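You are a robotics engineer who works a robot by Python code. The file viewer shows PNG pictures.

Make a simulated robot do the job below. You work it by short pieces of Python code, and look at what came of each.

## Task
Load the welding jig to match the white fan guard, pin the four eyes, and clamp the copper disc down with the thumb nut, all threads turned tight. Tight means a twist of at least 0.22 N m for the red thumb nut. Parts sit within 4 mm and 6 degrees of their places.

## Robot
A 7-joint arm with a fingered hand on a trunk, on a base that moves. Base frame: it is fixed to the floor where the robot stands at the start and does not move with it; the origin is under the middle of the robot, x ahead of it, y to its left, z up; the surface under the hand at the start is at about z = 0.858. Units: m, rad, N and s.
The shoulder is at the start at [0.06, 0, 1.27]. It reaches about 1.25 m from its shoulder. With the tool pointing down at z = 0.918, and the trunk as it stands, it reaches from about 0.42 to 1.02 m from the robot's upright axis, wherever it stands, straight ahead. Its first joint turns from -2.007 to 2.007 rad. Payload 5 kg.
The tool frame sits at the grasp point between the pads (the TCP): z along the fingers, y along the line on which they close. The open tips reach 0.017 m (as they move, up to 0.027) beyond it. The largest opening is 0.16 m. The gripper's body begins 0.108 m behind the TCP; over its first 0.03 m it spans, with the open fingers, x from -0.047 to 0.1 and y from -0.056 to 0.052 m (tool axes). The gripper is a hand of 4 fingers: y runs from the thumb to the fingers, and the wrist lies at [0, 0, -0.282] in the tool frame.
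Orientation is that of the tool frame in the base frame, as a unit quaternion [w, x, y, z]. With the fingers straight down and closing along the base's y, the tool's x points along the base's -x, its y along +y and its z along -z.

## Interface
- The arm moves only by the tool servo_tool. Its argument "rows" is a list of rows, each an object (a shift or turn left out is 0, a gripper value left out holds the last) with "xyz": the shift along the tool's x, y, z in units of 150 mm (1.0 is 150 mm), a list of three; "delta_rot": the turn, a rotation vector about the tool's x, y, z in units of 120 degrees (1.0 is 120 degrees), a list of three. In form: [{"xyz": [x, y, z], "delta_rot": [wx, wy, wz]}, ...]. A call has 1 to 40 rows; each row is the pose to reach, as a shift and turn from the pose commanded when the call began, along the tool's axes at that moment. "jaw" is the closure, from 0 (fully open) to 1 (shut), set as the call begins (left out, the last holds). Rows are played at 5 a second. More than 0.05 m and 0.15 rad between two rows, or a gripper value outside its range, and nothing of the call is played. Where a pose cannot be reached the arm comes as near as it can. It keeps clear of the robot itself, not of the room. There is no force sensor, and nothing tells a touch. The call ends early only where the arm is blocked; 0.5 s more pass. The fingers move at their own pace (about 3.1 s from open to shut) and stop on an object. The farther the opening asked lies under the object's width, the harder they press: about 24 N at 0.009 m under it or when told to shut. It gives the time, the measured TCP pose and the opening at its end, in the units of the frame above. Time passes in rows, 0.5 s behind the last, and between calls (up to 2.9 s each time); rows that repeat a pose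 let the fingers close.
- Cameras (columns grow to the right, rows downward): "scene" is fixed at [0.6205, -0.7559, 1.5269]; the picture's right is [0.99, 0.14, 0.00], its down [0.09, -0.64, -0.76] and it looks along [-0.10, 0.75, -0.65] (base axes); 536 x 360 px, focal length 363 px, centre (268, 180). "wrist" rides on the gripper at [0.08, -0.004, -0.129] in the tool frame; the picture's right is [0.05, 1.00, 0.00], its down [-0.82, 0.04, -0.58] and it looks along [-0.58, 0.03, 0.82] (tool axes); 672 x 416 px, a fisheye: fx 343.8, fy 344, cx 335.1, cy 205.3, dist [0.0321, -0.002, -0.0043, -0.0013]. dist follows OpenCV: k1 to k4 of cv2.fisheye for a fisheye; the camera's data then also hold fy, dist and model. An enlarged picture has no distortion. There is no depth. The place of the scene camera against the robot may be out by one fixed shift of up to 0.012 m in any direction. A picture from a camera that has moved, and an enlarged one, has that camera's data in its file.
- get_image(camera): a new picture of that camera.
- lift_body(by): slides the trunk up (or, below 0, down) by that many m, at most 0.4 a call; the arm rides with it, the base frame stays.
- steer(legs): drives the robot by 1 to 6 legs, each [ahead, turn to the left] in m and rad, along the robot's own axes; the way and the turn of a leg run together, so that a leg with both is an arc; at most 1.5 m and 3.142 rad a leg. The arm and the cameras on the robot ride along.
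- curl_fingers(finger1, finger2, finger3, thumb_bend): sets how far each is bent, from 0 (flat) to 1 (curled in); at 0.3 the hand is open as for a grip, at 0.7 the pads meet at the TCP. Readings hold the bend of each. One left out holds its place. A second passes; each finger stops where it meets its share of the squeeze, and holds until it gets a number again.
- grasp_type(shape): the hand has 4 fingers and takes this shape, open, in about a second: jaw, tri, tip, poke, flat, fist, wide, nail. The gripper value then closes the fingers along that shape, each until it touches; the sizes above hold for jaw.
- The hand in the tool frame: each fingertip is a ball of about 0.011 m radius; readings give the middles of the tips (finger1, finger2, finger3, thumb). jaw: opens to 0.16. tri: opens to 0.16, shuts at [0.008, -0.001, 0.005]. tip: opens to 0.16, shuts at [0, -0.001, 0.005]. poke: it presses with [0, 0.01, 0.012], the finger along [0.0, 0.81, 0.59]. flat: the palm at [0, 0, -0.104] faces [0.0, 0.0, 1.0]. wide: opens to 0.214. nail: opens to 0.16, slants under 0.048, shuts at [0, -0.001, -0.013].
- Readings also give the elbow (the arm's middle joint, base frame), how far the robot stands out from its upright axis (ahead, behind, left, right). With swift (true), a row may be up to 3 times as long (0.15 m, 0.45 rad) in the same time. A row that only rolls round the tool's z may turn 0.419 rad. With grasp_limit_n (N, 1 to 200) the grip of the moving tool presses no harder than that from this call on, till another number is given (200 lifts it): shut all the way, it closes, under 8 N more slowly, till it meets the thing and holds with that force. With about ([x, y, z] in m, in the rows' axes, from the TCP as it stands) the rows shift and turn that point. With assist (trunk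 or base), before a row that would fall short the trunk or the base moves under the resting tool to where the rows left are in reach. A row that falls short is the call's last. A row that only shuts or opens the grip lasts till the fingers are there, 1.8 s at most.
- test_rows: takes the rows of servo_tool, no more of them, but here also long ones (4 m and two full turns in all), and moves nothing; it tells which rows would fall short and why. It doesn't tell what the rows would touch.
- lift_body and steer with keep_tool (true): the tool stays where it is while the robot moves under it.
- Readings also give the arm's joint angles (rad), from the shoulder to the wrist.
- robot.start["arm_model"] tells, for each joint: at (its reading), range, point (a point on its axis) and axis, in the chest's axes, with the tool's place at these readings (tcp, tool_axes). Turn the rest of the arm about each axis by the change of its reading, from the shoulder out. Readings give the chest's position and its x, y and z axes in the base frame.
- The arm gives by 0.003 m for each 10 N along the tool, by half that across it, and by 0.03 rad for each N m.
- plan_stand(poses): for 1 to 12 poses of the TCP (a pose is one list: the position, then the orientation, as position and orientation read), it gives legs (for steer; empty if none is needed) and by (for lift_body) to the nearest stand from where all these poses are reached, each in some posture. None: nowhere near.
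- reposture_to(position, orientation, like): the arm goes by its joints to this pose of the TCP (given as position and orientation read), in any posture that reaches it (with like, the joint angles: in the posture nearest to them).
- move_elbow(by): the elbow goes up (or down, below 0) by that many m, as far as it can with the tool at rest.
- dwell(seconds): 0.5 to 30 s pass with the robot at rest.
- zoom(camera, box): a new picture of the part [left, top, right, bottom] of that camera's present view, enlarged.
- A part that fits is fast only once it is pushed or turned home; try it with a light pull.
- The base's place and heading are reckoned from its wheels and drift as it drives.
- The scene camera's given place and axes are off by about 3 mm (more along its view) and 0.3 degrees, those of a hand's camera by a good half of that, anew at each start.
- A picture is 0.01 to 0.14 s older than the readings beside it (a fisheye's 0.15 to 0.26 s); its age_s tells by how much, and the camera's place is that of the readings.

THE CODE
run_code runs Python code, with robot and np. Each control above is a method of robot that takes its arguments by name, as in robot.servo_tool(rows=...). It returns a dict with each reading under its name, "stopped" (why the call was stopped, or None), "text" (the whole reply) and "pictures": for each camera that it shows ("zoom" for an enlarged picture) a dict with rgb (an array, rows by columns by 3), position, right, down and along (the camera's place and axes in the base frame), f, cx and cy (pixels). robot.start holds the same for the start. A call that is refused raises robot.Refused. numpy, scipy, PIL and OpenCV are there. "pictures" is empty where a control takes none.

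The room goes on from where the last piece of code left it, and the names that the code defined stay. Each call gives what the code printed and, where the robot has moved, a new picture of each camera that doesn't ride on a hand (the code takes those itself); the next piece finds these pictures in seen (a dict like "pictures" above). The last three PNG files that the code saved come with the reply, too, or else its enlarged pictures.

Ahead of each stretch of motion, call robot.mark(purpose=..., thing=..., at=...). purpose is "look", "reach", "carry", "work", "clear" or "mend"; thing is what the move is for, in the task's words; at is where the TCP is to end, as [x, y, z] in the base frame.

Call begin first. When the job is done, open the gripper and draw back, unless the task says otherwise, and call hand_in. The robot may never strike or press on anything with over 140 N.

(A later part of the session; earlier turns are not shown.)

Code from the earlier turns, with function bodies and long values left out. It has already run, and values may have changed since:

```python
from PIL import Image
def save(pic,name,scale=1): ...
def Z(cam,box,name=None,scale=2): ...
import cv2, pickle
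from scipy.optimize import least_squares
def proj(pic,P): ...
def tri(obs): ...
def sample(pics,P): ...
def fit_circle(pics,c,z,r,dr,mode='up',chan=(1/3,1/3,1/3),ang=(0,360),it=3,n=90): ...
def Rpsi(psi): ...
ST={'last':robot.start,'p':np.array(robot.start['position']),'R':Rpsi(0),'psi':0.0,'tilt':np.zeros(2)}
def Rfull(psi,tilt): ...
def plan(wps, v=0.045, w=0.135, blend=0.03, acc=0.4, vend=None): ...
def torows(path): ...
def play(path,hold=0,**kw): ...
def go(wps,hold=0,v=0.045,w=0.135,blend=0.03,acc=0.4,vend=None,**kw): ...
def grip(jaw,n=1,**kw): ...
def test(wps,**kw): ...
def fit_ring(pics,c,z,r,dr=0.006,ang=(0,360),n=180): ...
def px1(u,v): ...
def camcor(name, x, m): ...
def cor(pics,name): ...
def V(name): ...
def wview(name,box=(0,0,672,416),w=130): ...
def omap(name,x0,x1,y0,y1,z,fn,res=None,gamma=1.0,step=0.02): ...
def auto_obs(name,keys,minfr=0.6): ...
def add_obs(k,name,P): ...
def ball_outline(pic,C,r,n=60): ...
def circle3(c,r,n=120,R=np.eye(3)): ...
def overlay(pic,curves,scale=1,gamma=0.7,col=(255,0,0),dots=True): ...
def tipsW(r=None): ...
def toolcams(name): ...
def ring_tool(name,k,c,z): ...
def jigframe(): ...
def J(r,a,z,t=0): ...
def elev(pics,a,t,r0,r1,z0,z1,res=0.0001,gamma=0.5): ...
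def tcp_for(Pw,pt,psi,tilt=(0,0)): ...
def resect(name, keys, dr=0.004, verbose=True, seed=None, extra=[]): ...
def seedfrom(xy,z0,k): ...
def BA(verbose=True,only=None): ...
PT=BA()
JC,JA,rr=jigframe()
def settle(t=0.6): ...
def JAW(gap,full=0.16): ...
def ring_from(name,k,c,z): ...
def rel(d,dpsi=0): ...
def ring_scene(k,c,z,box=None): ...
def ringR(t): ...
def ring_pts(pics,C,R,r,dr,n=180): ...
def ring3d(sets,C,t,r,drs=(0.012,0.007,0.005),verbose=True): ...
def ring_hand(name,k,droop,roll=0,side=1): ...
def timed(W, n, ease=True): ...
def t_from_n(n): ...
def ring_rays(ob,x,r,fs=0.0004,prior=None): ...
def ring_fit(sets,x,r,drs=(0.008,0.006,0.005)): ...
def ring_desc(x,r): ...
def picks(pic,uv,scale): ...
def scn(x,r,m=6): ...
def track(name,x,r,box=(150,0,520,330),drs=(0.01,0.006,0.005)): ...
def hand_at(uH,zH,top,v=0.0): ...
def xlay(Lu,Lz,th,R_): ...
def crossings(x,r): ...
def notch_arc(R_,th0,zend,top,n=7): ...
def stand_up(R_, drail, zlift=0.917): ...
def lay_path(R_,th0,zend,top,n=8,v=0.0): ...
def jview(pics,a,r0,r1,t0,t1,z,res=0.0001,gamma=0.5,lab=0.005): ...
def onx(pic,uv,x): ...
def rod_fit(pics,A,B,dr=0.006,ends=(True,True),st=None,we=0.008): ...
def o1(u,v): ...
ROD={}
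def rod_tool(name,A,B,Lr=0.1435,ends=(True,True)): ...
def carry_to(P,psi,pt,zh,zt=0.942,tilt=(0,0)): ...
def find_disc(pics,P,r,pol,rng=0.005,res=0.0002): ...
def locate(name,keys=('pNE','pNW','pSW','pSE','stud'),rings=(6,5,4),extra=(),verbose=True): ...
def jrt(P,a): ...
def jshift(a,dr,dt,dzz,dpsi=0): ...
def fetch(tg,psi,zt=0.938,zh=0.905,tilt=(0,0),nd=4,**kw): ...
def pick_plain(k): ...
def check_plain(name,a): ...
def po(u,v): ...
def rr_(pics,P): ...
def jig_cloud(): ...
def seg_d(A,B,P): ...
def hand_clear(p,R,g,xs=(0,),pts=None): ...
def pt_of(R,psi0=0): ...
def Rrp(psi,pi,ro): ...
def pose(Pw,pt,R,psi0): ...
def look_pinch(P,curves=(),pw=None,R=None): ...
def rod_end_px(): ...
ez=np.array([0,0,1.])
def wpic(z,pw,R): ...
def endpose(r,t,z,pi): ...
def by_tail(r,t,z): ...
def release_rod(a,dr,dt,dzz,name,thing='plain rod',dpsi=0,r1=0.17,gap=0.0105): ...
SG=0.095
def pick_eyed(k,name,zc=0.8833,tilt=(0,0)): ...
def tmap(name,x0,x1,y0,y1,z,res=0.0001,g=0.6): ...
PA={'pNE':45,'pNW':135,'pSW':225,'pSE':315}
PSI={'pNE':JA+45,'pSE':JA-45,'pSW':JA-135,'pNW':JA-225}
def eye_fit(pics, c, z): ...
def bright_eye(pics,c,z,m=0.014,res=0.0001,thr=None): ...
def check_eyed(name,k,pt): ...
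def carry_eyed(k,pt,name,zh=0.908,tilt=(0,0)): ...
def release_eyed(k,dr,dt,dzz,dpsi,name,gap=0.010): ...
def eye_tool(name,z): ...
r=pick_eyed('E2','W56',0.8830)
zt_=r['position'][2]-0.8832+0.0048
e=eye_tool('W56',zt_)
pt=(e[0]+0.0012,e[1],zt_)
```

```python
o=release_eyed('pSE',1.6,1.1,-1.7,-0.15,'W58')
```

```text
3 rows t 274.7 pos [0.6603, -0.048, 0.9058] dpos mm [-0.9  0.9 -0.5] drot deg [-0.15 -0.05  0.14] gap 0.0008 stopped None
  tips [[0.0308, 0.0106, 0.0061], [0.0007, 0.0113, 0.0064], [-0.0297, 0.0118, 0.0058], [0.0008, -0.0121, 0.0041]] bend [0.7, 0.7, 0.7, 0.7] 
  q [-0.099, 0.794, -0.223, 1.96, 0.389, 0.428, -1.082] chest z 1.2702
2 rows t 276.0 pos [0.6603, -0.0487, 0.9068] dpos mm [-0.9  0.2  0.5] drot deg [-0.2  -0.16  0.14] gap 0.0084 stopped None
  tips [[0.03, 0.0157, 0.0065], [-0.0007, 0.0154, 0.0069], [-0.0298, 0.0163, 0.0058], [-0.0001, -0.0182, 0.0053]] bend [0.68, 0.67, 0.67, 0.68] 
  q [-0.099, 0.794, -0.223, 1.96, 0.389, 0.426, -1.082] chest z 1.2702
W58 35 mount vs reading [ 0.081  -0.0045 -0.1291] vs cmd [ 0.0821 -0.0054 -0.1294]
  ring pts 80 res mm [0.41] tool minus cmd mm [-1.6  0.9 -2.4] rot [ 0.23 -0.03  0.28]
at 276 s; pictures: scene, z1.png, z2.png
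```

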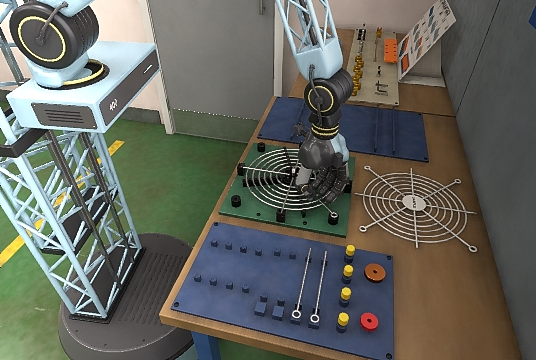

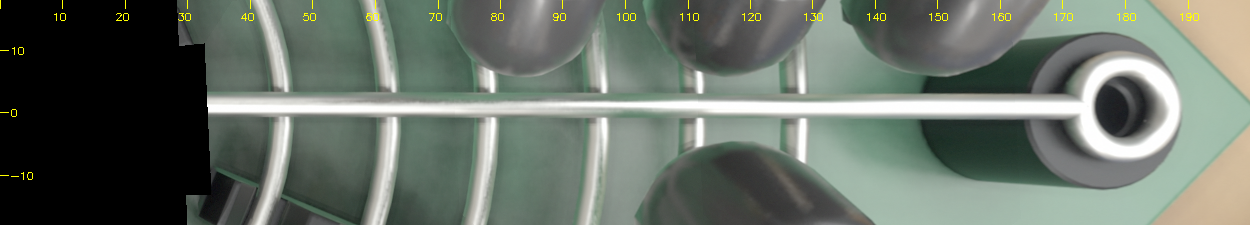

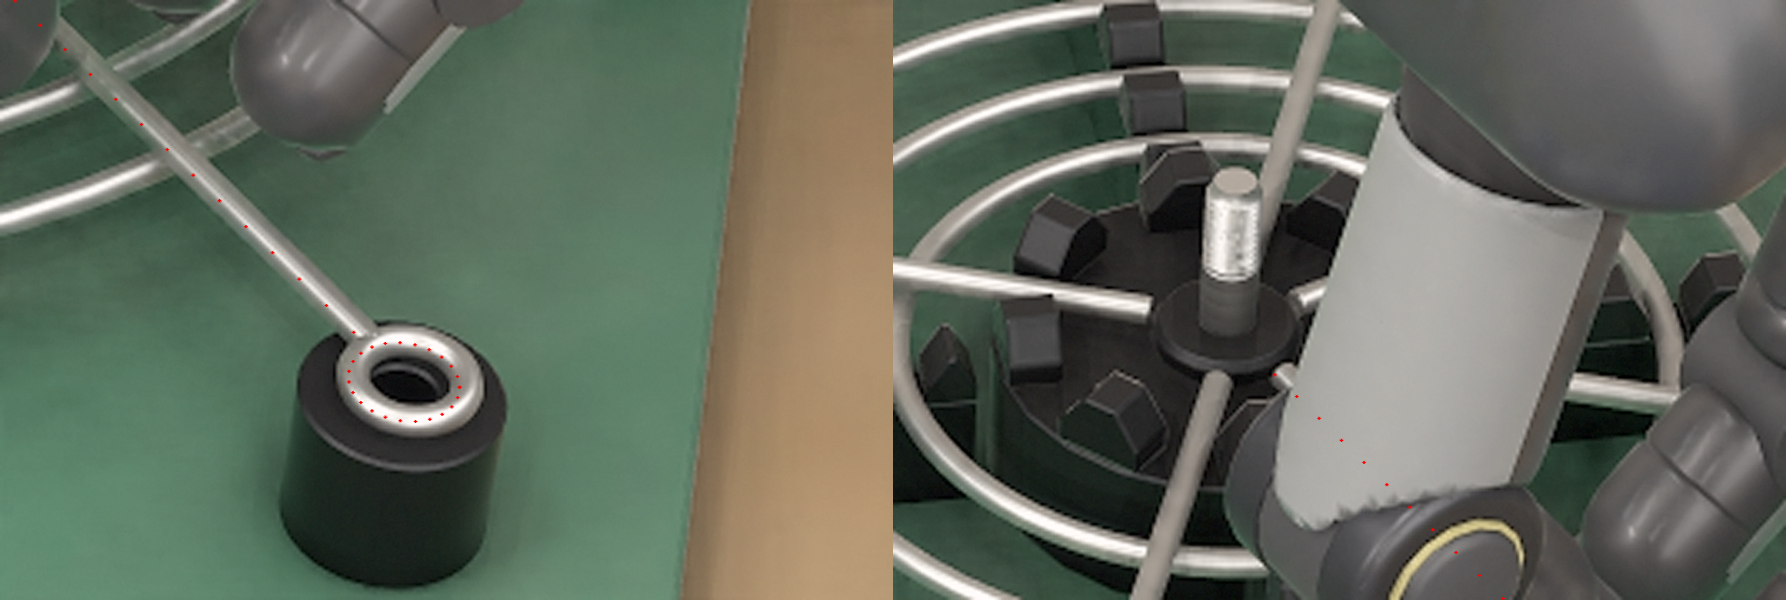

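```python
r=pick_eyed('E3','W59',0.8830)
zt_=r['position'][2]-0.8832+0.0048;e=eye_tool('W59',zt_)
assert abs(e[0]+0.071)<0.005 and abs(e[1])<0.002
pt=(e[0]+0.0012,e[1],zt_)
tg=tcp_for(np.r_[PT['pNW'][:2],0.8863],pt,PSI['pNW'])
t_=robot.test_rows(rows=torows(plan([(*ST['p'][:2],0.942,-97.5),(tg[0],tg[1],0.942,PSI['pNW']+2),(tg[0],tg[1],0.903,PSI['pNW'])],vend=0.25,blend=0.022,acc=0.25)))['text'];print(t_)
assert 'every row is in reach' in t_
o,pw_,Rw=carry_eyed('pNW',pt,'W60')
```

```text
14 rows t 279.1 pos [0.641, -0.3047, 0.8815] dpos mm [ 0.4 -0.9 -1.5] drot deg [ 0.33  0.14 -0.18] gap 0.0085 stopped None
  tips [[0.03, 0.0157, 0.0065], [-0.0007, 0.0154, 0.0069], [-0.0298, 0.0163, 0.0058], [-0.0001, -0.0182, 0.0053]] bend [0.68, 0.67, 0.67, 0.68] 
  q [0.201, 0.918, -0.372, 1.799, 0.592, 0.543, -0.848] chest z 1.2697
z off -0.0010000000000000568
1 rows t 279.7 pos [0.6417, -0.3055, 0.8826] dpos mm [ 1.1 -1.7 -1.4] drot deg [ 0.17  0.15 -0.18] gap 0.0085 stopped None
  tips [[0.03, 0.0157, 0.0065], [-0.0007, 0.0154, 0.0069], [-0.0298, 0.0163, 0.0058], [-0.0001, -0.0182, 0.0053]] bend [0.68, 0.67, 0.67, 0.68] 
  q [0.201, 0.916, -0.372, 1.799, 0.592, 0.543, -0.848] chest z 1.2697
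2 rows t 280.9 pos [0.6417, -0.3055, 0.8825] dpos mm [ 1.1 -1.7 -1.5] drot deg [ 0.17  0.15 -0.18] gap 0.0 stopped None
  tips [[0.0299, 0.0104, 0.0073], [0.0004, 0.0115, 0.0071], [-0.0294, 0.0112, 0.0067], [0.0006, -0.0116, 0.0052]] bend [0.7, 0.7, 0.7, 0.7] 
  q [0.201, 0.916, -0.372, 1.799, 0.592, 0.543, -0.848] chest z 1.2697
W59 35 mount vs reading [ 0.0816 -0.0072 -0.1305] vs cmd [ 0.0797 -0.0057 -0.1292]
eye in tool [-0.0713 -0.0008  0.0041]
every row is in reach
fingertips at the last pose, as now bent (base frame): [[0.532, 0.092, 0.896], [0.514, 0.115, 0.896], [0.495, 0.139, 0.896], [0.532, 0.129, 0.898]]
22 rows t 285.7 pos [0.5241, 0.12, 0.9064] dpos mm [ 1.6 -2.4 -1.6] drot deg [ 0.    0.   -0.22] gap 0.0 stopped None
  tips [[0.0299, 0.0104, 0.0073], [-0.0001, 0.0099, 0.007], [-0.0299, 0.0103, 0.0051], [0.0001, -0.0127, 0.0048]] bend [0.7, 0.7, 0.7, 0.7] 
  q [-0.892, 0.853, -0.737, 2.269, 1.295, 0.555, 1.574] chest z 1.2699
settled t 286.2 pos [0.5237, 0.1201, 0.9069] dpos mm [ 1.2 -2.3 -1.1] drot deg [ 0.1  -0.05 -0.27] gap 0.0 stopped None
  tips [[0.0299, 0.0104, 0.0073], [-0.0001, 0.0099, 0.007], [-0.0299, 0.0103, 0.0051], [0.0001, -0.0127, 0.0048]] bend [0.7, 0.7, 0.7, 0.7] 
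  q [-0.892, 0.853, -0.737, 2.269, 1.295, 0.555, 1.571] chest z 1.2699
W60 35 mount vs reading [ 0.0779 -0.0038 -0.131 ] vs cmd [ 0.0805 -0.0035 -0.1298]
  ring pts 129 res mm [0.16] tool minus cmd mm [-0.6 -1.7 -1.5] rot [-0.08  0.06 -0.16]
post [180.   -0.1 884. ] eye wrist [180.8   1.5 902.3] scene [178.4   9.6 902.3] tri [192.8   1.7 891.5] [0.21 0.21] rod [ 44.    1.6 902.4] [164.    1.3 902.3] 14 tcp z 0.9065
at 286 s; pictures: scene, w.png, z1.png, z2.png
```

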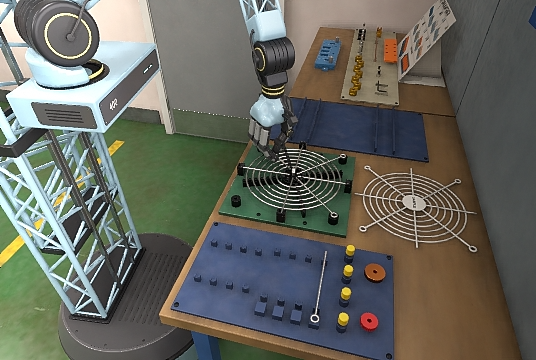

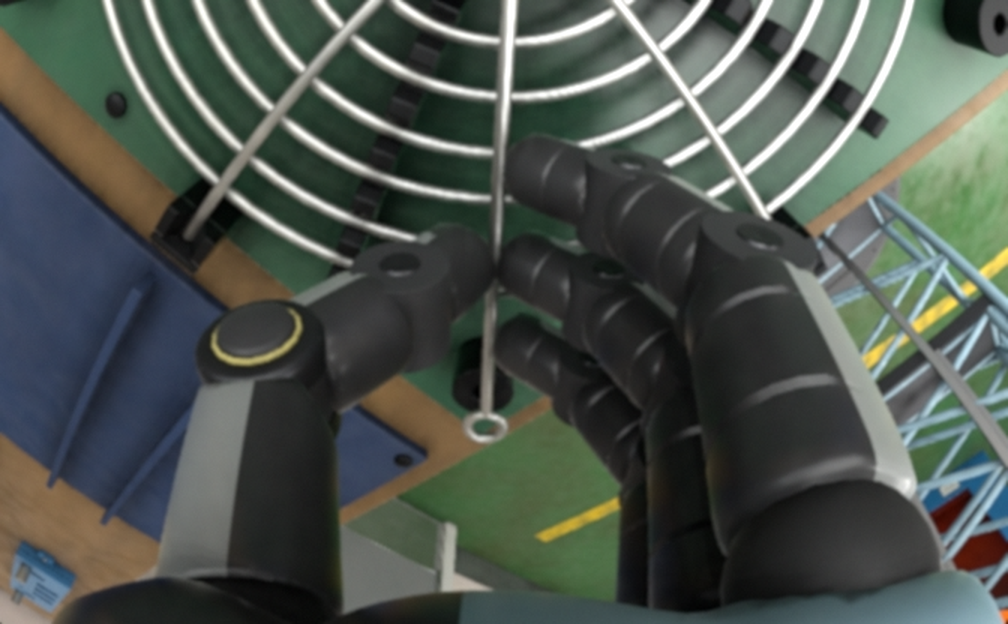

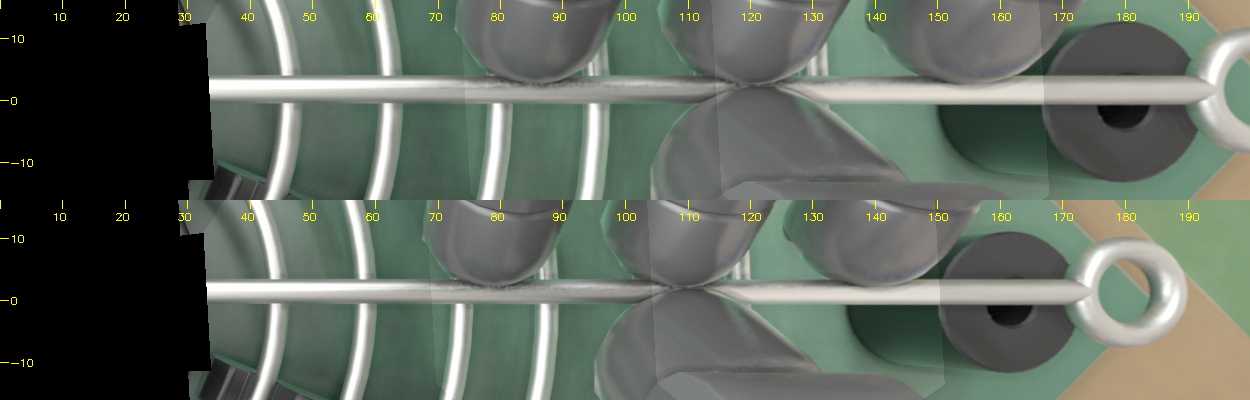

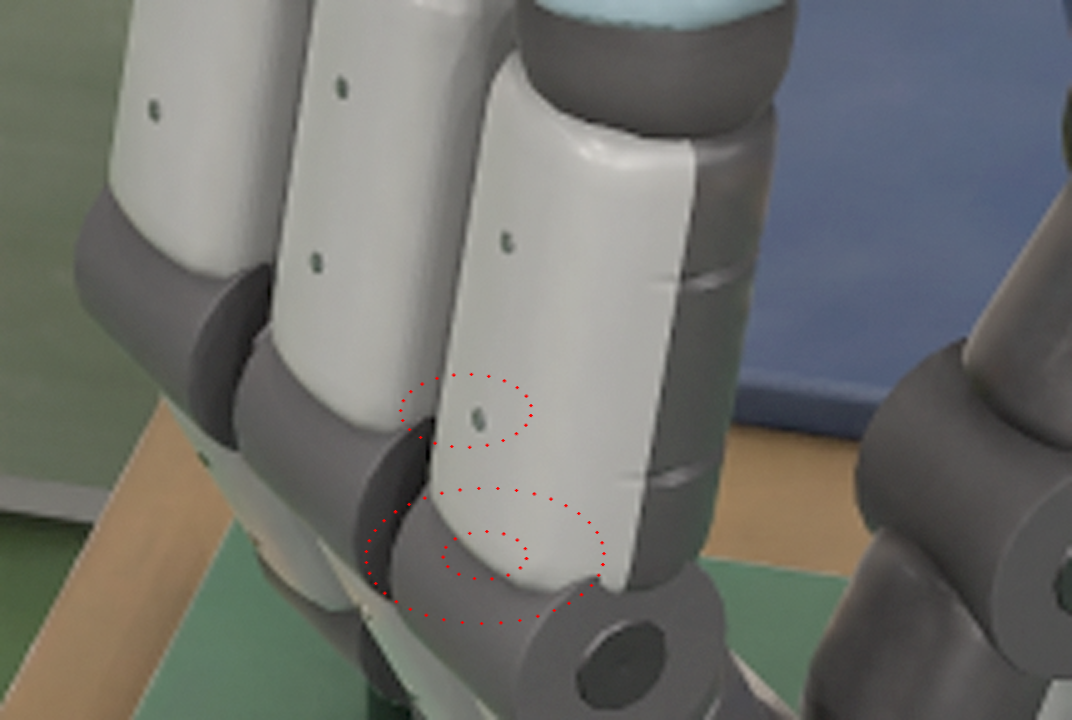

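```python
o=release_eyed('pNW',-0.1,-1.7,-3.7,0.1,'W61')
```

```text
3 rows t 287.1 pos [0.5249, 0.123, 0.9037] dpos mm [ 1.  -0.4 -0.6] drot deg [ 0.1  -0.05 -0.17] gap 0.0 stopped None
  tips [[0.0299, 0.0104, 0.0073], [-0.0001, 0.0099, 0.007], [-0.0299, 0.0103, 0.0051], [0.0001, -0.0127, 0.0048]] bend [0.7, 0.7, 0.7, 0.7] 
  q [-0.888, 0.86, -0.728, 2.264, 1.3, 0.553, 1.571] chest z 1.2699
2 rows t 288.5 pos [0.5248, 0.123, 0.9039] dpos mm [ 0.9 -0.4 -0.4] drot deg [ 0.1  -0.05 -0.17] gap 0.0075 stopped None
  tips [[0.03, 0.0158, 0.0074], [0.0001, 0.0163, 0.0066], [-0.0303, 0.0149, 0.0059], [-0.0002, -0.018, 0.0048]] bend [0.67, 0.67, 0.68, 0.68] 
  q [-0.888, 0.86, -0.73, 2.264, 1.302, 0.553, 1.571] chest z 1.2699
W61 35 mount vs reading [ 0.0788 -0.003  -0.1299] vs cmd [ 0.0797 -0.0035 -0.1294]
  ring pts 135 res mm [] tool minus cmd mm [-0.8 -0.8 -1.8] rot [ 0.06  0.07 -0.15]
at 289 s; pictures: scene, z1.png, z2.png
```

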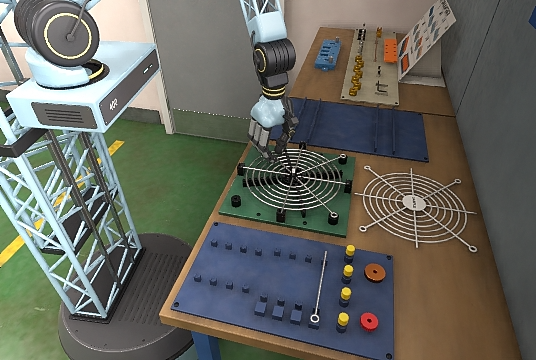

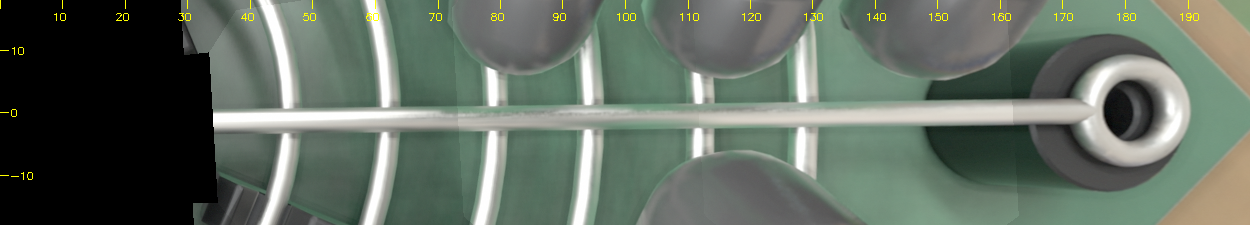

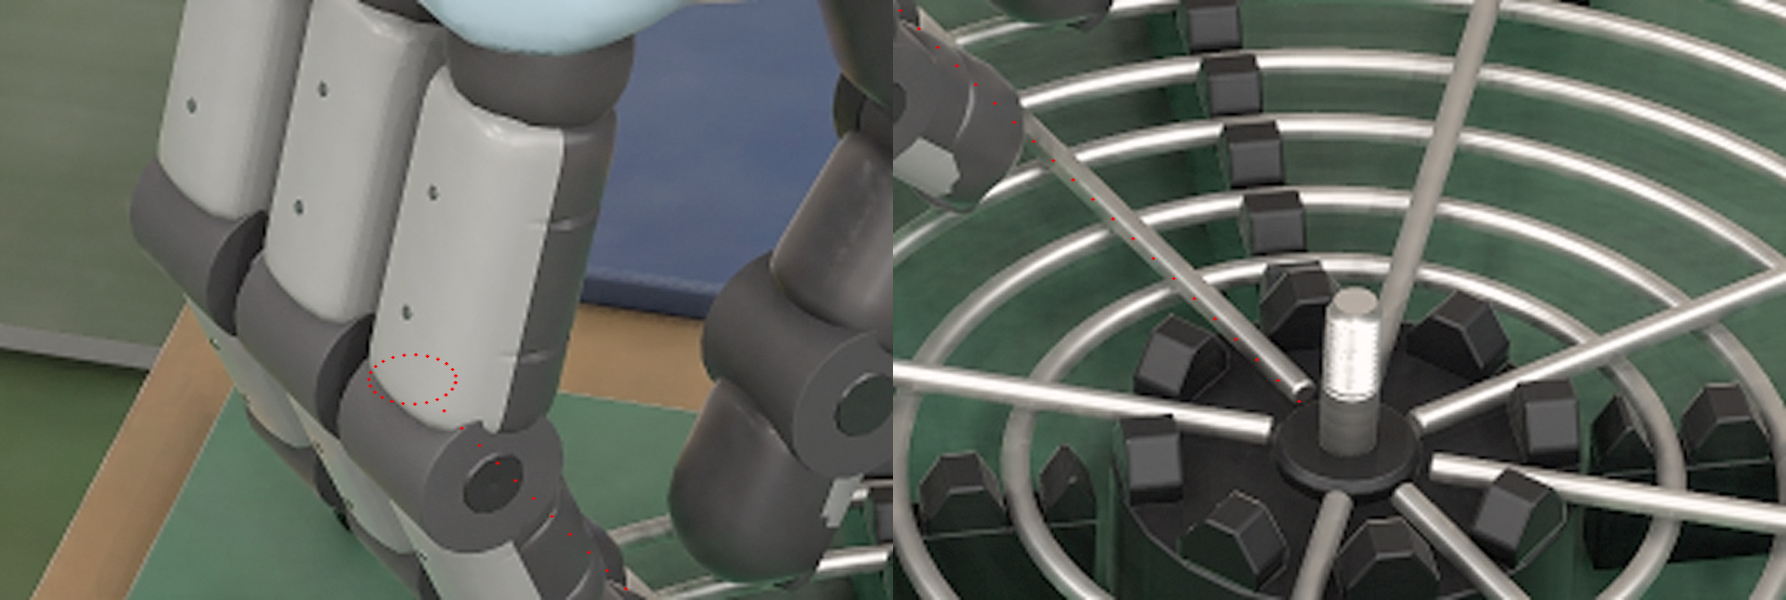

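```python
s=robot.get_image(camera='scene')['pictures']['scene']
PIN={1:(0.7391,-0.2173),2:(0.7328,-0.272),3:(0.7265,-0.3267),4:(0.7202,-0.3813)};ims=[];PS={}
for k,p in PIN.items():
    P=np.array([*p,0.9015]);u=proj(s,P-[0,0,0.018]);zs=cor([Z('scene',[int(u[0]-12),int(u[1]-18),int(u[0]+12),int(u[1]+18)])],'S')[0];PS[k]=zs
    ims.append(overlay(zs,[circle3(P,0.009,30),circle3(P-[0,0,0.015],0.009,30),circle3(P-[0,0,0.043],0.009,30)],700/zs['rgb'].shape[0]))
h=min(i.shape[0] for i in ims);Image.fromarray(np.hstack([i[:h] for i in ims[:2]])).save('z1.png');Image.fromarray(np.hstack([i[:h] for i in ims[2:]])).save('z2.png')
T=V('W59');best=max(T,key=lambda p:-np.linalg.norm(proj(p,np.array([*PIN[3],0.885]))-np.array(p['rgb'].shape[1::-1])/2));save(best,'z3.png',1.2)
```

```text
at 289 s; pictures: z3.png
```

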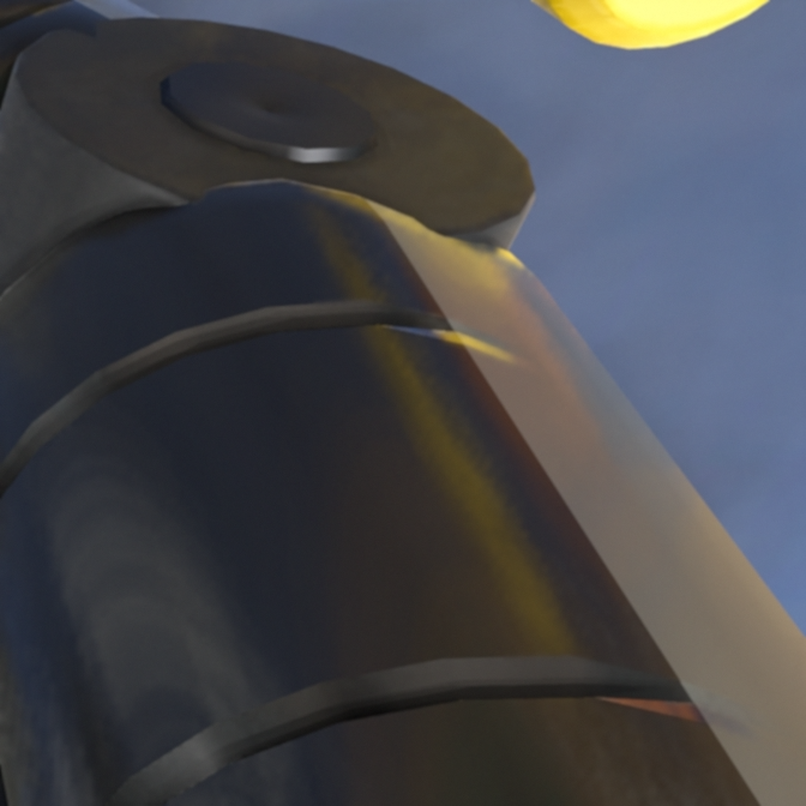

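```python
Image.fromarray(np.hstack([cv2.resize(i[:h],None,fx=0.7,fy=0.7,interpolation=cv2.INTER_AREA) for i in ims])).save('p1.png')
def nearest_tile(name,P):
    T=V(name);return min(T,key=lambda p:np.linalg.norm(proj(p,np.asarray(P))-np.array(p['rgb'].shape[1::-1])/2))
out=[]
for nm,k in (('W59',2),('W59',1),('W56',2)):
    P=np.array([*PIN[k],0.9015]);b=nearest_tile(nm,P-[0,0,0.018]);out.append(overlay(b,[circle3(P,0.009,30),circle3(P-[0,0,0.015],0.009,30),circle3(P-[0,0,0.043],0.009,30)],0.7))
Image.fromarray(np.hstack(out)).save('p2.png')
```

```text
at 289 s; pictures: p2.png
```

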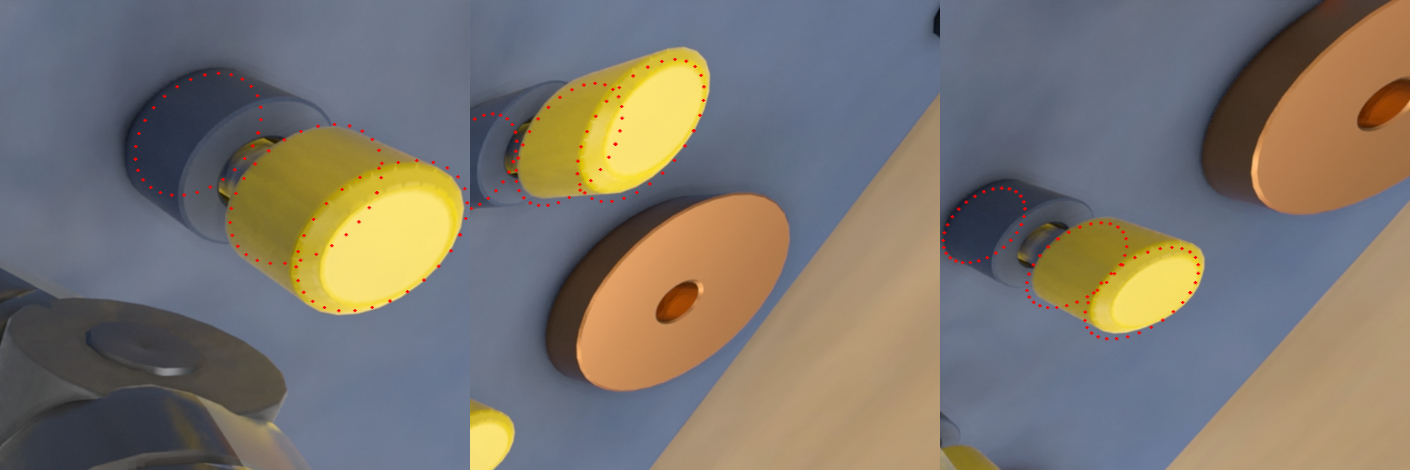

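View /workdir/runs/start0/p1.png

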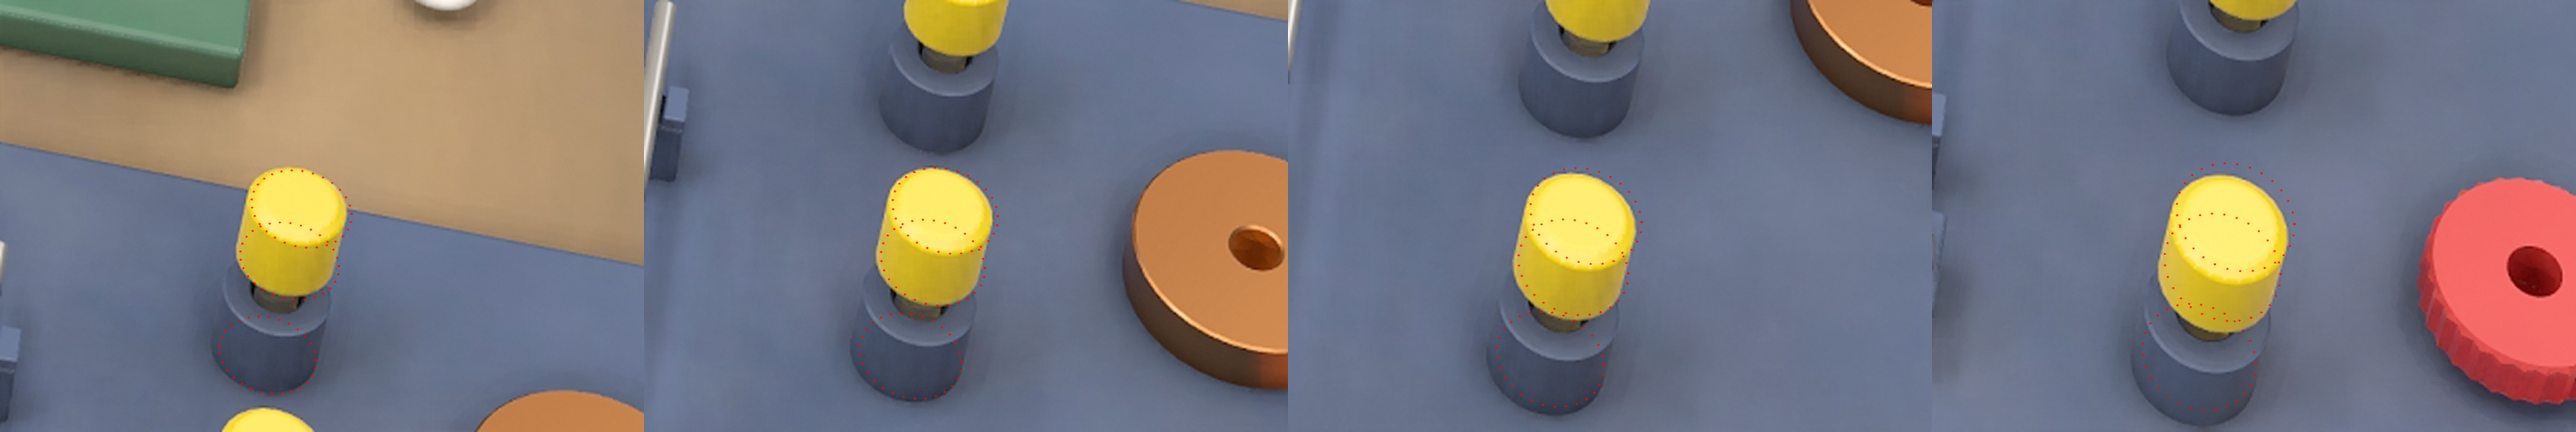

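```python
A,B=ROD['E4'];e_=(B-A)/np.linalg.norm(B-A);c=A+e_*SG+np.array([0.0008,-0.001,0]);c[2]=0.8833
c2=tcp_for(c+Rpsi(-96.5)@[0,0,0.004],(0,0,0.004),-96.5,(-10,0))
cl=np.vstack([circle3(np.array([*PIN[k],z]),0.009,40) for k in PIN for z in (0.9015,0.895,0.888)])
for dz_ in (0,0.01,0.02): print(hand_clear(c2+[0,0,dz_],Rfull(-96.5,(-10,0)),0.010,xs=(-0.03,0,0.03),pts=(cl,np.zeros(len(cl)))))
r=pick_eyed('E4','W62',0.8833,tilt=(-10,0))
zt_=r['position'][2]-0.8832+0.0048;e=eye_tool('W62',zt_)
Image.fromarray(tmap('W62',-0.1,-0.03,-0.02,0.02,zt_,0.00007)).save('z1.png')
```

```text
[ 8.4  6.2  5.9 50. ]
[12.5 10.7 10.5 48.9]
[16.9 15.2 15.  48.9]
25 rows t 293.9 pos [0.6747, -0.3073, 0.8815] dpos mm [-0.9  0.6 -1.7] drot deg [0.26 0.23 0.03] gap 0.0103 stopped None
  tips [[0.0303, 0.0149, 0.0059], [0.0, 0.0161, 0.0061], [-0.0303, 0.0149, 0.0059], [0.0005, -0.0186, 0.0038]] bend [0.68, 0.68, 0.68, 0.67] 
  q [0.374, 0.876, -0.152, 1.836, 0.588, 0.325, -0.897] chest z 1.2709
z off -0.0012392310120488696
1 rows t 294.5 pos [0.6748, -0.3077, 0.8832] dpos mm [-0.8  0.2 -1.3] drot deg [0.1  0.23 0.03] gap 0.0103 stopped None
  tips [[0.0303, 0.0149, 0.0059], [0.0, 0.0161, 0.0061], [-0.0303, 0.0149, 0.0059], [0.0005, -0.0186, 0.0038]] bend [0.68, 0.68, 0.68, 0.67] 
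  q [0.372, 0.873, -0.154, 1.836, 0.588, 0.326, -0.895] chest z 1.2709
2 rows t 295.8 pos [0.6748, -0.3078, 0.8832] dpos mm [-0.8  0.1 -1.3] drot deg [0.1  0.23 0.03] gap 0.0 stopped None
  tips [[0.0303, 0.0112, 0.0062], [0.0003, 0.0108, 0.0067], [-0.0301, 0.0101, 0.0063], [-0.0003, -0.0118, 0.0034]] bend [0.7, 0.7, 0.7, 0.7] 
  q [0.372, 0.873, -0.154, 1.838, 0.588, 0.326, -0.895] chest z 1.2709
W62 35 mount vs reading [ 0.0807 -0.0041 -0.1297] vs cmd [ 0.0802 -0.0049 -0.1289]
eye in tool [-0.0716 -0.0006  0.0048]
at 296 s; pictures: scene, w.png, z1.png
```

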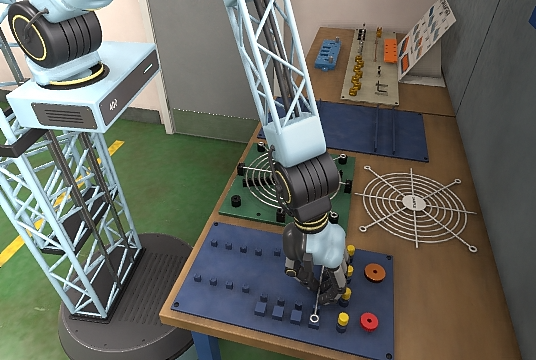

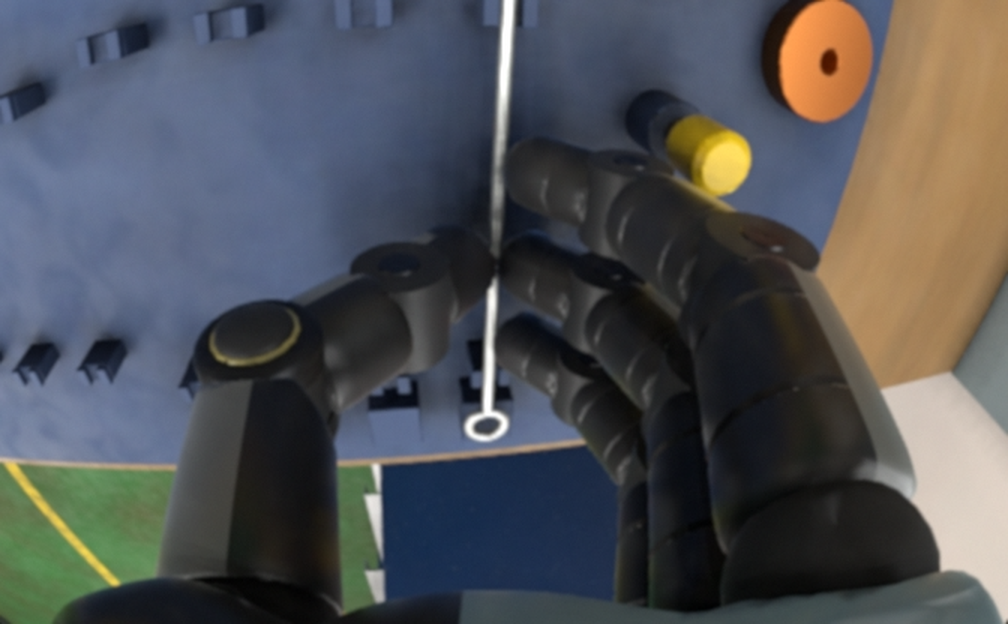

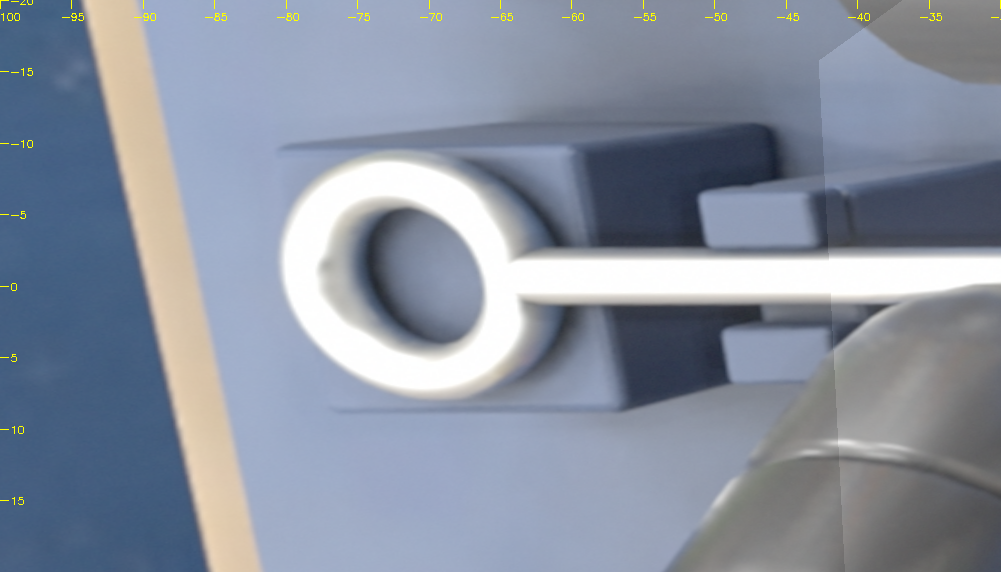

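```python
pt=(e[0]+0.0012,e[1],zt_)
o,pw_,Rw=carry_eyed('pSW',pt,'W63',tilt=(-3,0))
```

```text
12 rows t 298.7 pos [0.5068, -0.031, 0.9075] dpos mm [ 1.   0.7 -0.5] drot deg [ 0.06  0.07 -0.24] gap 0.0 stopped None
  tips [[0.0303, 0.0112, 0.0062], [-0.0007, 0.0102, 0.0067], [-0.0302, 0.0098, 0.0055], [-0.0003, -0.0128, 0.0037]] bend [0.7, 0.7, 0.7, 0.7] 
  q [-0.211, 0.674, -0.286, 2.363, 0.998, 0.166, -0.103] chest z 1.2706
settled t 299.2 pos [0.5069, -0.0313, 0.9076] dpos mm [ 1.1  0.4 -0.4] drot deg [ 0.06  0.07 -0.24] gap 0.0 stopped None
  tips [[0.0303, 0.0112, 0.0062], [-0.0005, 0.0101, 0.0065], [-0.0302, 0.0098, 0.0055], [-0.0003, -0.0128, 0.0037]] bend [0.7, 0.7, 0.7, 0.7] 
  q [-0.209, 0.674, -0.284, 2.363, 0.998, 0.166, -0.105] chest z 1.2706
W63 35 mount vs reading [ 0.0794 -0.0038 -0.1301] vs cmd [ 0.0802 -0.0037 -0.1298]
  ring pts 85 res mm [0.14] tool minus cmd mm [-0.1 -0.4 -2.2] rot [ 0.39  0.13 -0.04]
post [180.    0.1 884. ] eye wrist [180.5  -0.3 900.8] scene [182.8   1.1 900.8] tri [182.2  -0.3 899.4] [0.08 0.08] rod [ 44.9   0.9 901.2] [164.9  -0.6 900.9] 14 tcp z 0.9058
at 299 s; pictures: scene, w.png, z1.png, z2.png
```

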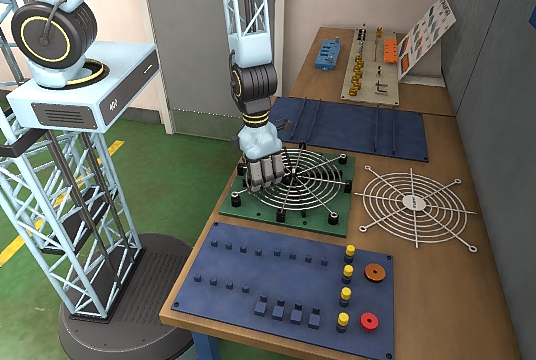

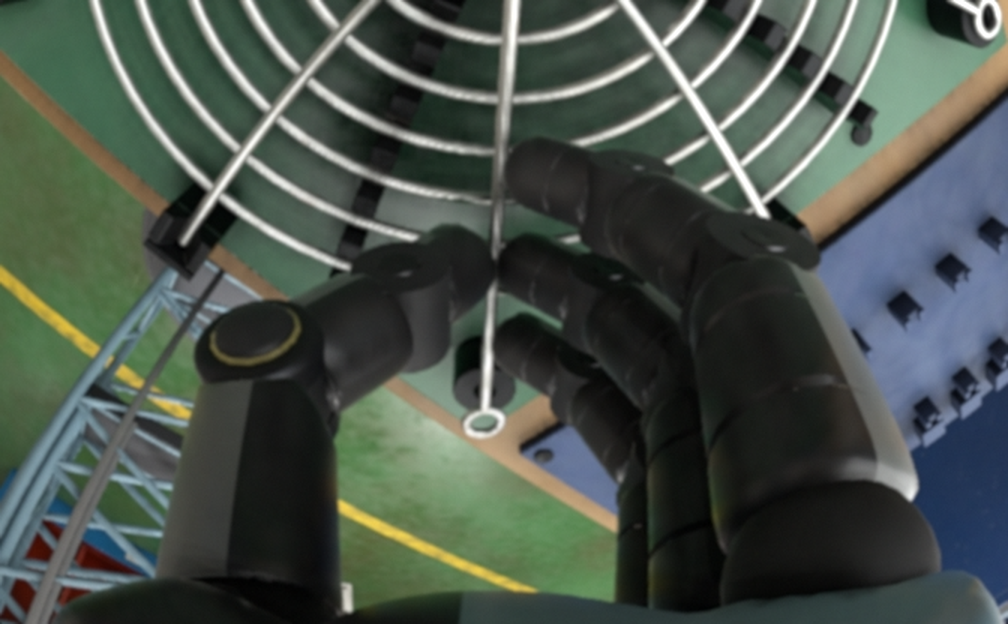

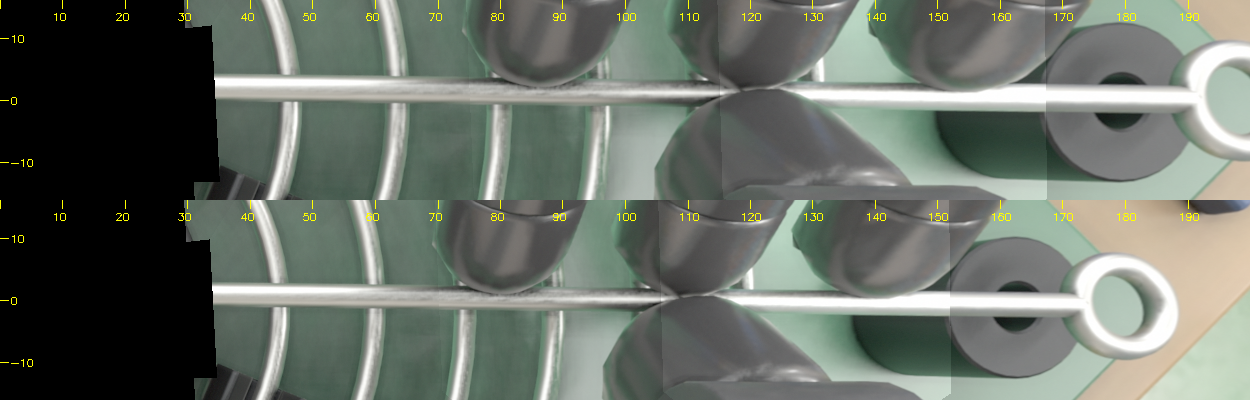

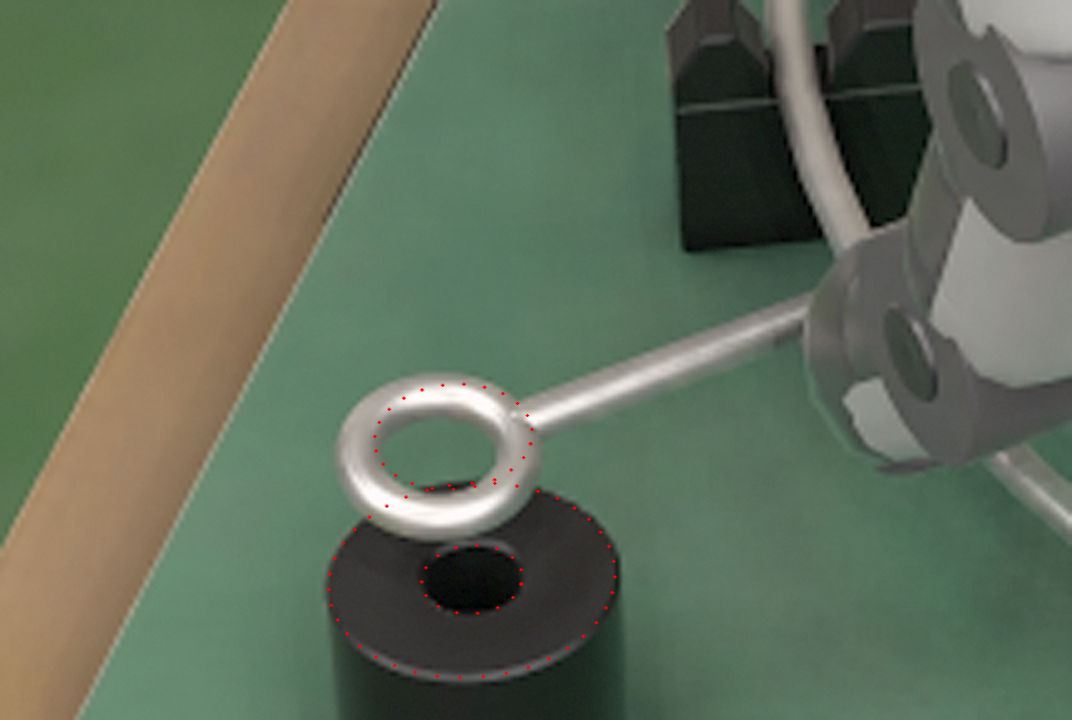

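```python
o=release_eyed('pSW',-1.7,0.0,-2.8,0.7,'W64')
```

```text
3 rows t 300.1 pos [0.5087, -0.0308, 0.9047] dpos mm [ 1.5 -0.2 -0.5] drot deg [ 0.13  0.2  -0.  ] gap 0.0 stopped None
  tips [[0.0303, 0.0112, 0.0062], [-0.0005, 0.0101, 0.0065], [-0.0302, 0.0098, 0.0055], [-0.0003, -0.0128, 0.0037]] bend [0.7, 0.7, 0.7, 0.7] 
  q [-0.202, 0.679, -0.274, 2.36, 0.998, 0.159, -0.112] chest z 1.2706
2 rows t 301.5 pos [0.5087, -0.0309, 0.9049] dpos mm [ 1.5 -0.3 -0.3] drot deg [ 0.13  0.2  -0.  ] gap 0.0094 stopped None
  tips [[0.0301, 0.0139, 0.0063], [-0.0002, 0.0148, 0.0054], [-0.0299, 0.015, 0.0068], [0.0005, -0.0179, 0.0041]] bend [0.68, 0.68, 0.67, 0.68] 
  q [-0.202, 0.679, -0.274, 2.36, 1.0, 0.159, -0.112] chest z 1.2706
W64 35 mount vs reading [ 0.0795 -0.004  -0.1307] vs cmd [ 0.08   -0.0026 -0.1306]
  ring pts 87 res mm [4.5] tool minus cmd mm [ 0.5 -0.  -0.9] rot [0.03 0.32 0.07]
at 302 s; pictures: scene, z1.png, z2.png
```

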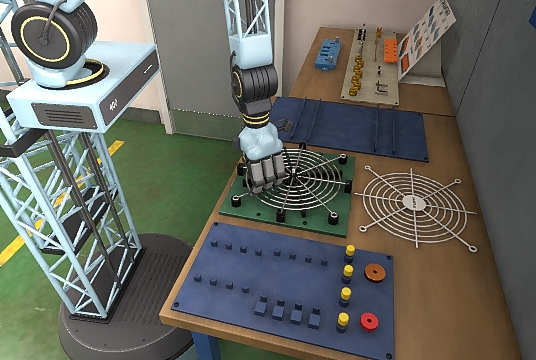

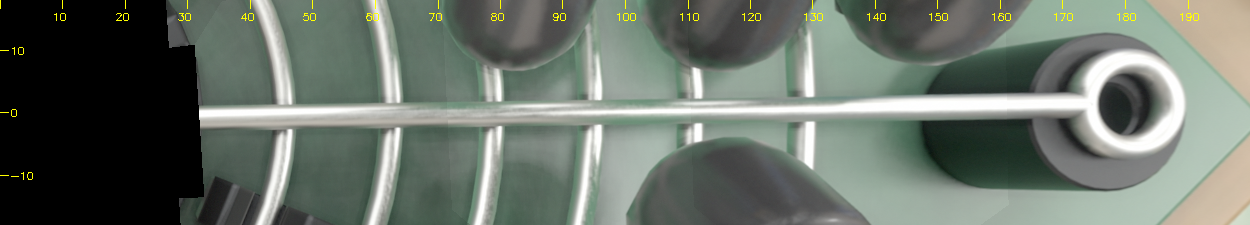

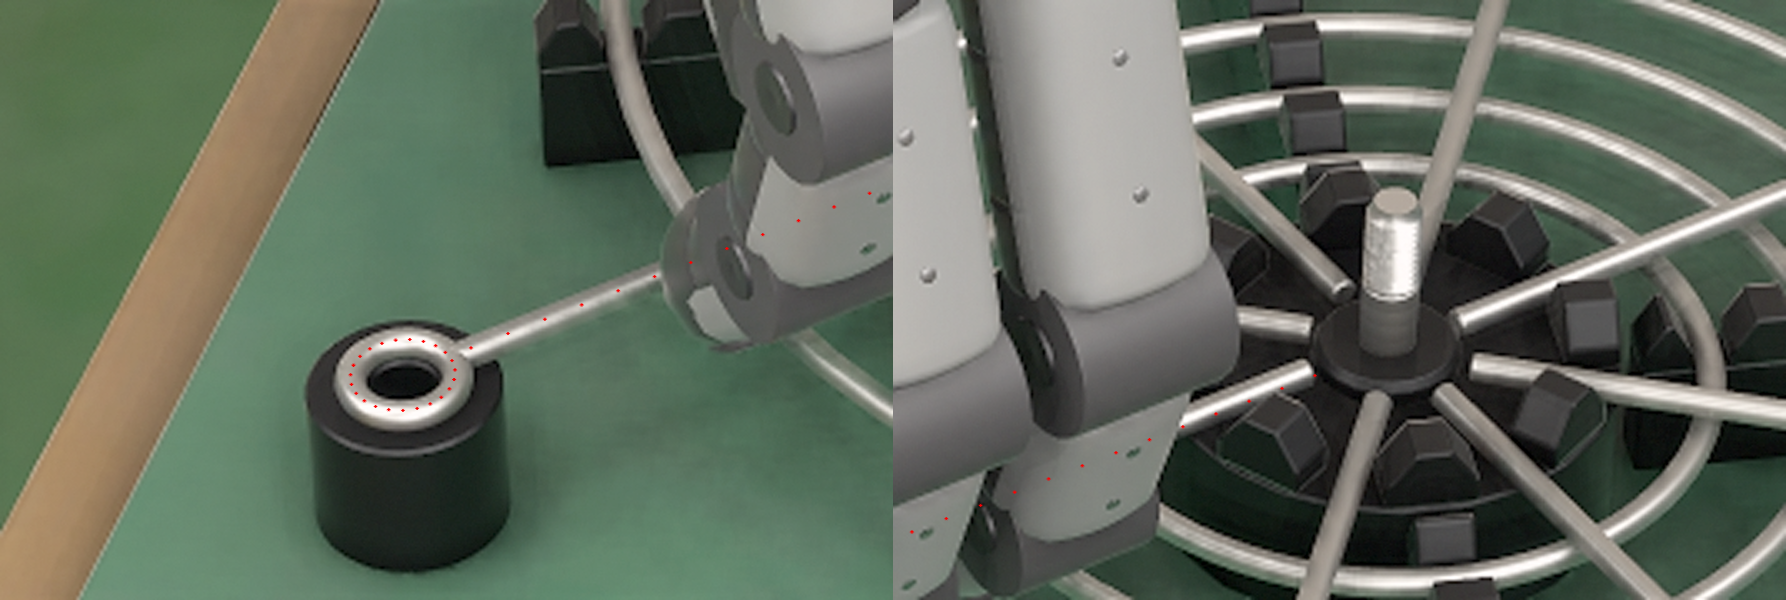

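```python
def ymask(p):
    a=p['rgb'].astype(float);return ((a[...,0]+a[...,1])/2-a[...,2]>55)&(a[...,1]>0.72*a[...,0])
def head_fit(pics,P,axis=(0,0,1.),free=(0,1),r=0.00885,h=0.015):
    # fits the outline of the yellow head (top centre P) in one or more pictures
    P=np.array(P,float);axis=np.array(axis,float);u=np.cross(axis,[1,0,0.]);u/=np.linalg.norm(u);v=np.cross(axis,u);an=np.linspace(0,2*np.pi,60);C=np.cos(an)[:,None]*u+np.sin(an)[:,None]*v
    M=np.vstack([C*(r-0.0015),C*r-axis*0.0015,C*r-axis*(h-0.0004)]);obs=[]
    for p in pics:
        m=ymask(p).astype(np.uint8);n,lab=cv2.connectedComponents(m);c=proj(p,P-axis*0.006).astype(int);l=lab[c[1],c[0]]
        cs=max(cv2.findContours((lab==l).astype(np.uint8),cv2.RETR_EXTERNAL,cv2.CHAIN_APPROX_NONE)[0],key=len)[::4,0].astype(float);obs.append((p,cs,np.linalg.norm(P-p['position'])/p['f']))
    def f(x):
        Q=P.copy();Q[list(free)]+=x*1e-3;out=[]
        for p,cs,sc in obs:
            H=cv2.convexHull(proj(p,Q+M).astype(np.float32));out+=[cv2.pointPolygonTest(H,tuple(q),True)*sc*1e3 for q in cs]
        return np.array(out)
    s=least_squares(f,np.full(len(free),0.01),diff_step=None,loss='cauchy',f_scale=0.15,x_scale=1,jac=lambda x:np.stack([(f(x+d)-f(x-d))/0.1 for d in np.eye(len(free))*0.05],1))
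    Q=P.copy();Q[list(free)]+=s.x*1e-3;return Q,float(np.median(s.fun)),float(np.median(abs(s.fun)))
PINP={}
for k in PIN:
    Q,b,m=head_fit([PS[k]],(*PIN[k],0.9015));PINP[k]=Q;print(k,np.round(Q,4),round(b,2),round(m,2))
TP=(-2.7,0)
def reach_pin(k,psi,name,off=(0.0012,0)):
    Pp=PINP[k]+np.array([off[0],off[1],0]);c=tcp_for(Pp-[0,0,0.0055],(0,0,0.005),psi,TP)
    robot.mark(purpose='reach',thing='pin',at=list(c))
    fetch(c,psi,zt=0.942,zh=0.922,tilt=TP,jaw=JAW(0.030),grasp_limit_n=15);settle(0.5)
    f=wview(name,w=110);save(f,'w.png',1.5)
    z=toolcams([Z('wrist',[280,115,390,225])])[0];ax=ST['R'].T@ez
    zt0=(ST['R'].T@(PINP[k]-np.array(ST['last']['position'])+[0,0,0.0007]))[2]
    Q,b,m=head_fit([z],(0,0,zt0),ax);print('head top in tool',np.round(Q,4),round(b,2),round(m,2))
    Image.fromarray(overlay(z,[circle3(Q,0.00735,30),np.array([[0,0,0.005]])],1.2)).save('z1.png');return Q
Q=reach_pin(1,-80,'W65')
```

```text
1 [ 0.7382 -0.2168  0.9015] -32.25 32.25
2 [ 0.7318 -0.2723  0.9015] -0.07 0.15
3 [ 0.7257 -0.3268  0.9015] -0.1 0.13
4 [ 0.7193 -0.3825  0.9015] -0.08 0.1
16 rows t 305.0 pos [0.7398, -0.2179, 0.8999] dpos mm [ 0.6 -1.  -1.1] drot deg [ 0.19 -0.14  0.18] gap 0.0295 stopped None
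  tips [[0.0303, 0.0257, 0.0057], [0.0, 0.0264, 0.0062], [-0.0296, 0.0258, 0.0071], [-0.0001, -0.0275, 0.0039]] bend [0.62, 0.62, 0.62, 0.63] 
  q [0.113, 0.922, -0.284, 1.674, 0.459, 0.571, -0.845] chest z 1.2705
settled t 305.5 pos [0.7396, -0.2178, 0.9001] dpos mm [ 0.4 -0.9 -0.9] drot deg [ 0.03 -0.16  0.18] gap 0.0295 stopped None
  tips [[0.0303, 0.0257, 0.0057], [0.0, 0.0264, 0.0062], [-0.0296, 0.0258, 0.0071], [-0.0001, -0.0275, 0.0039]] bend [0.62, 0.62, 0.62, 0.63] 
  q [0.113, 0.922, -0.284, 1.676, 0.461, 0.571, -0.845] chest z 1.2705
W65 35 mount vs reading [ 0.0812 -0.004  -0.1287] vs cmd [ 0.0805 -0.0035 -0.1276]
head top in tool [-0.0003  0.0006 -0.0022] -0.03 0.17
at 306 s; pictures: scene, w.png, z1.png
```

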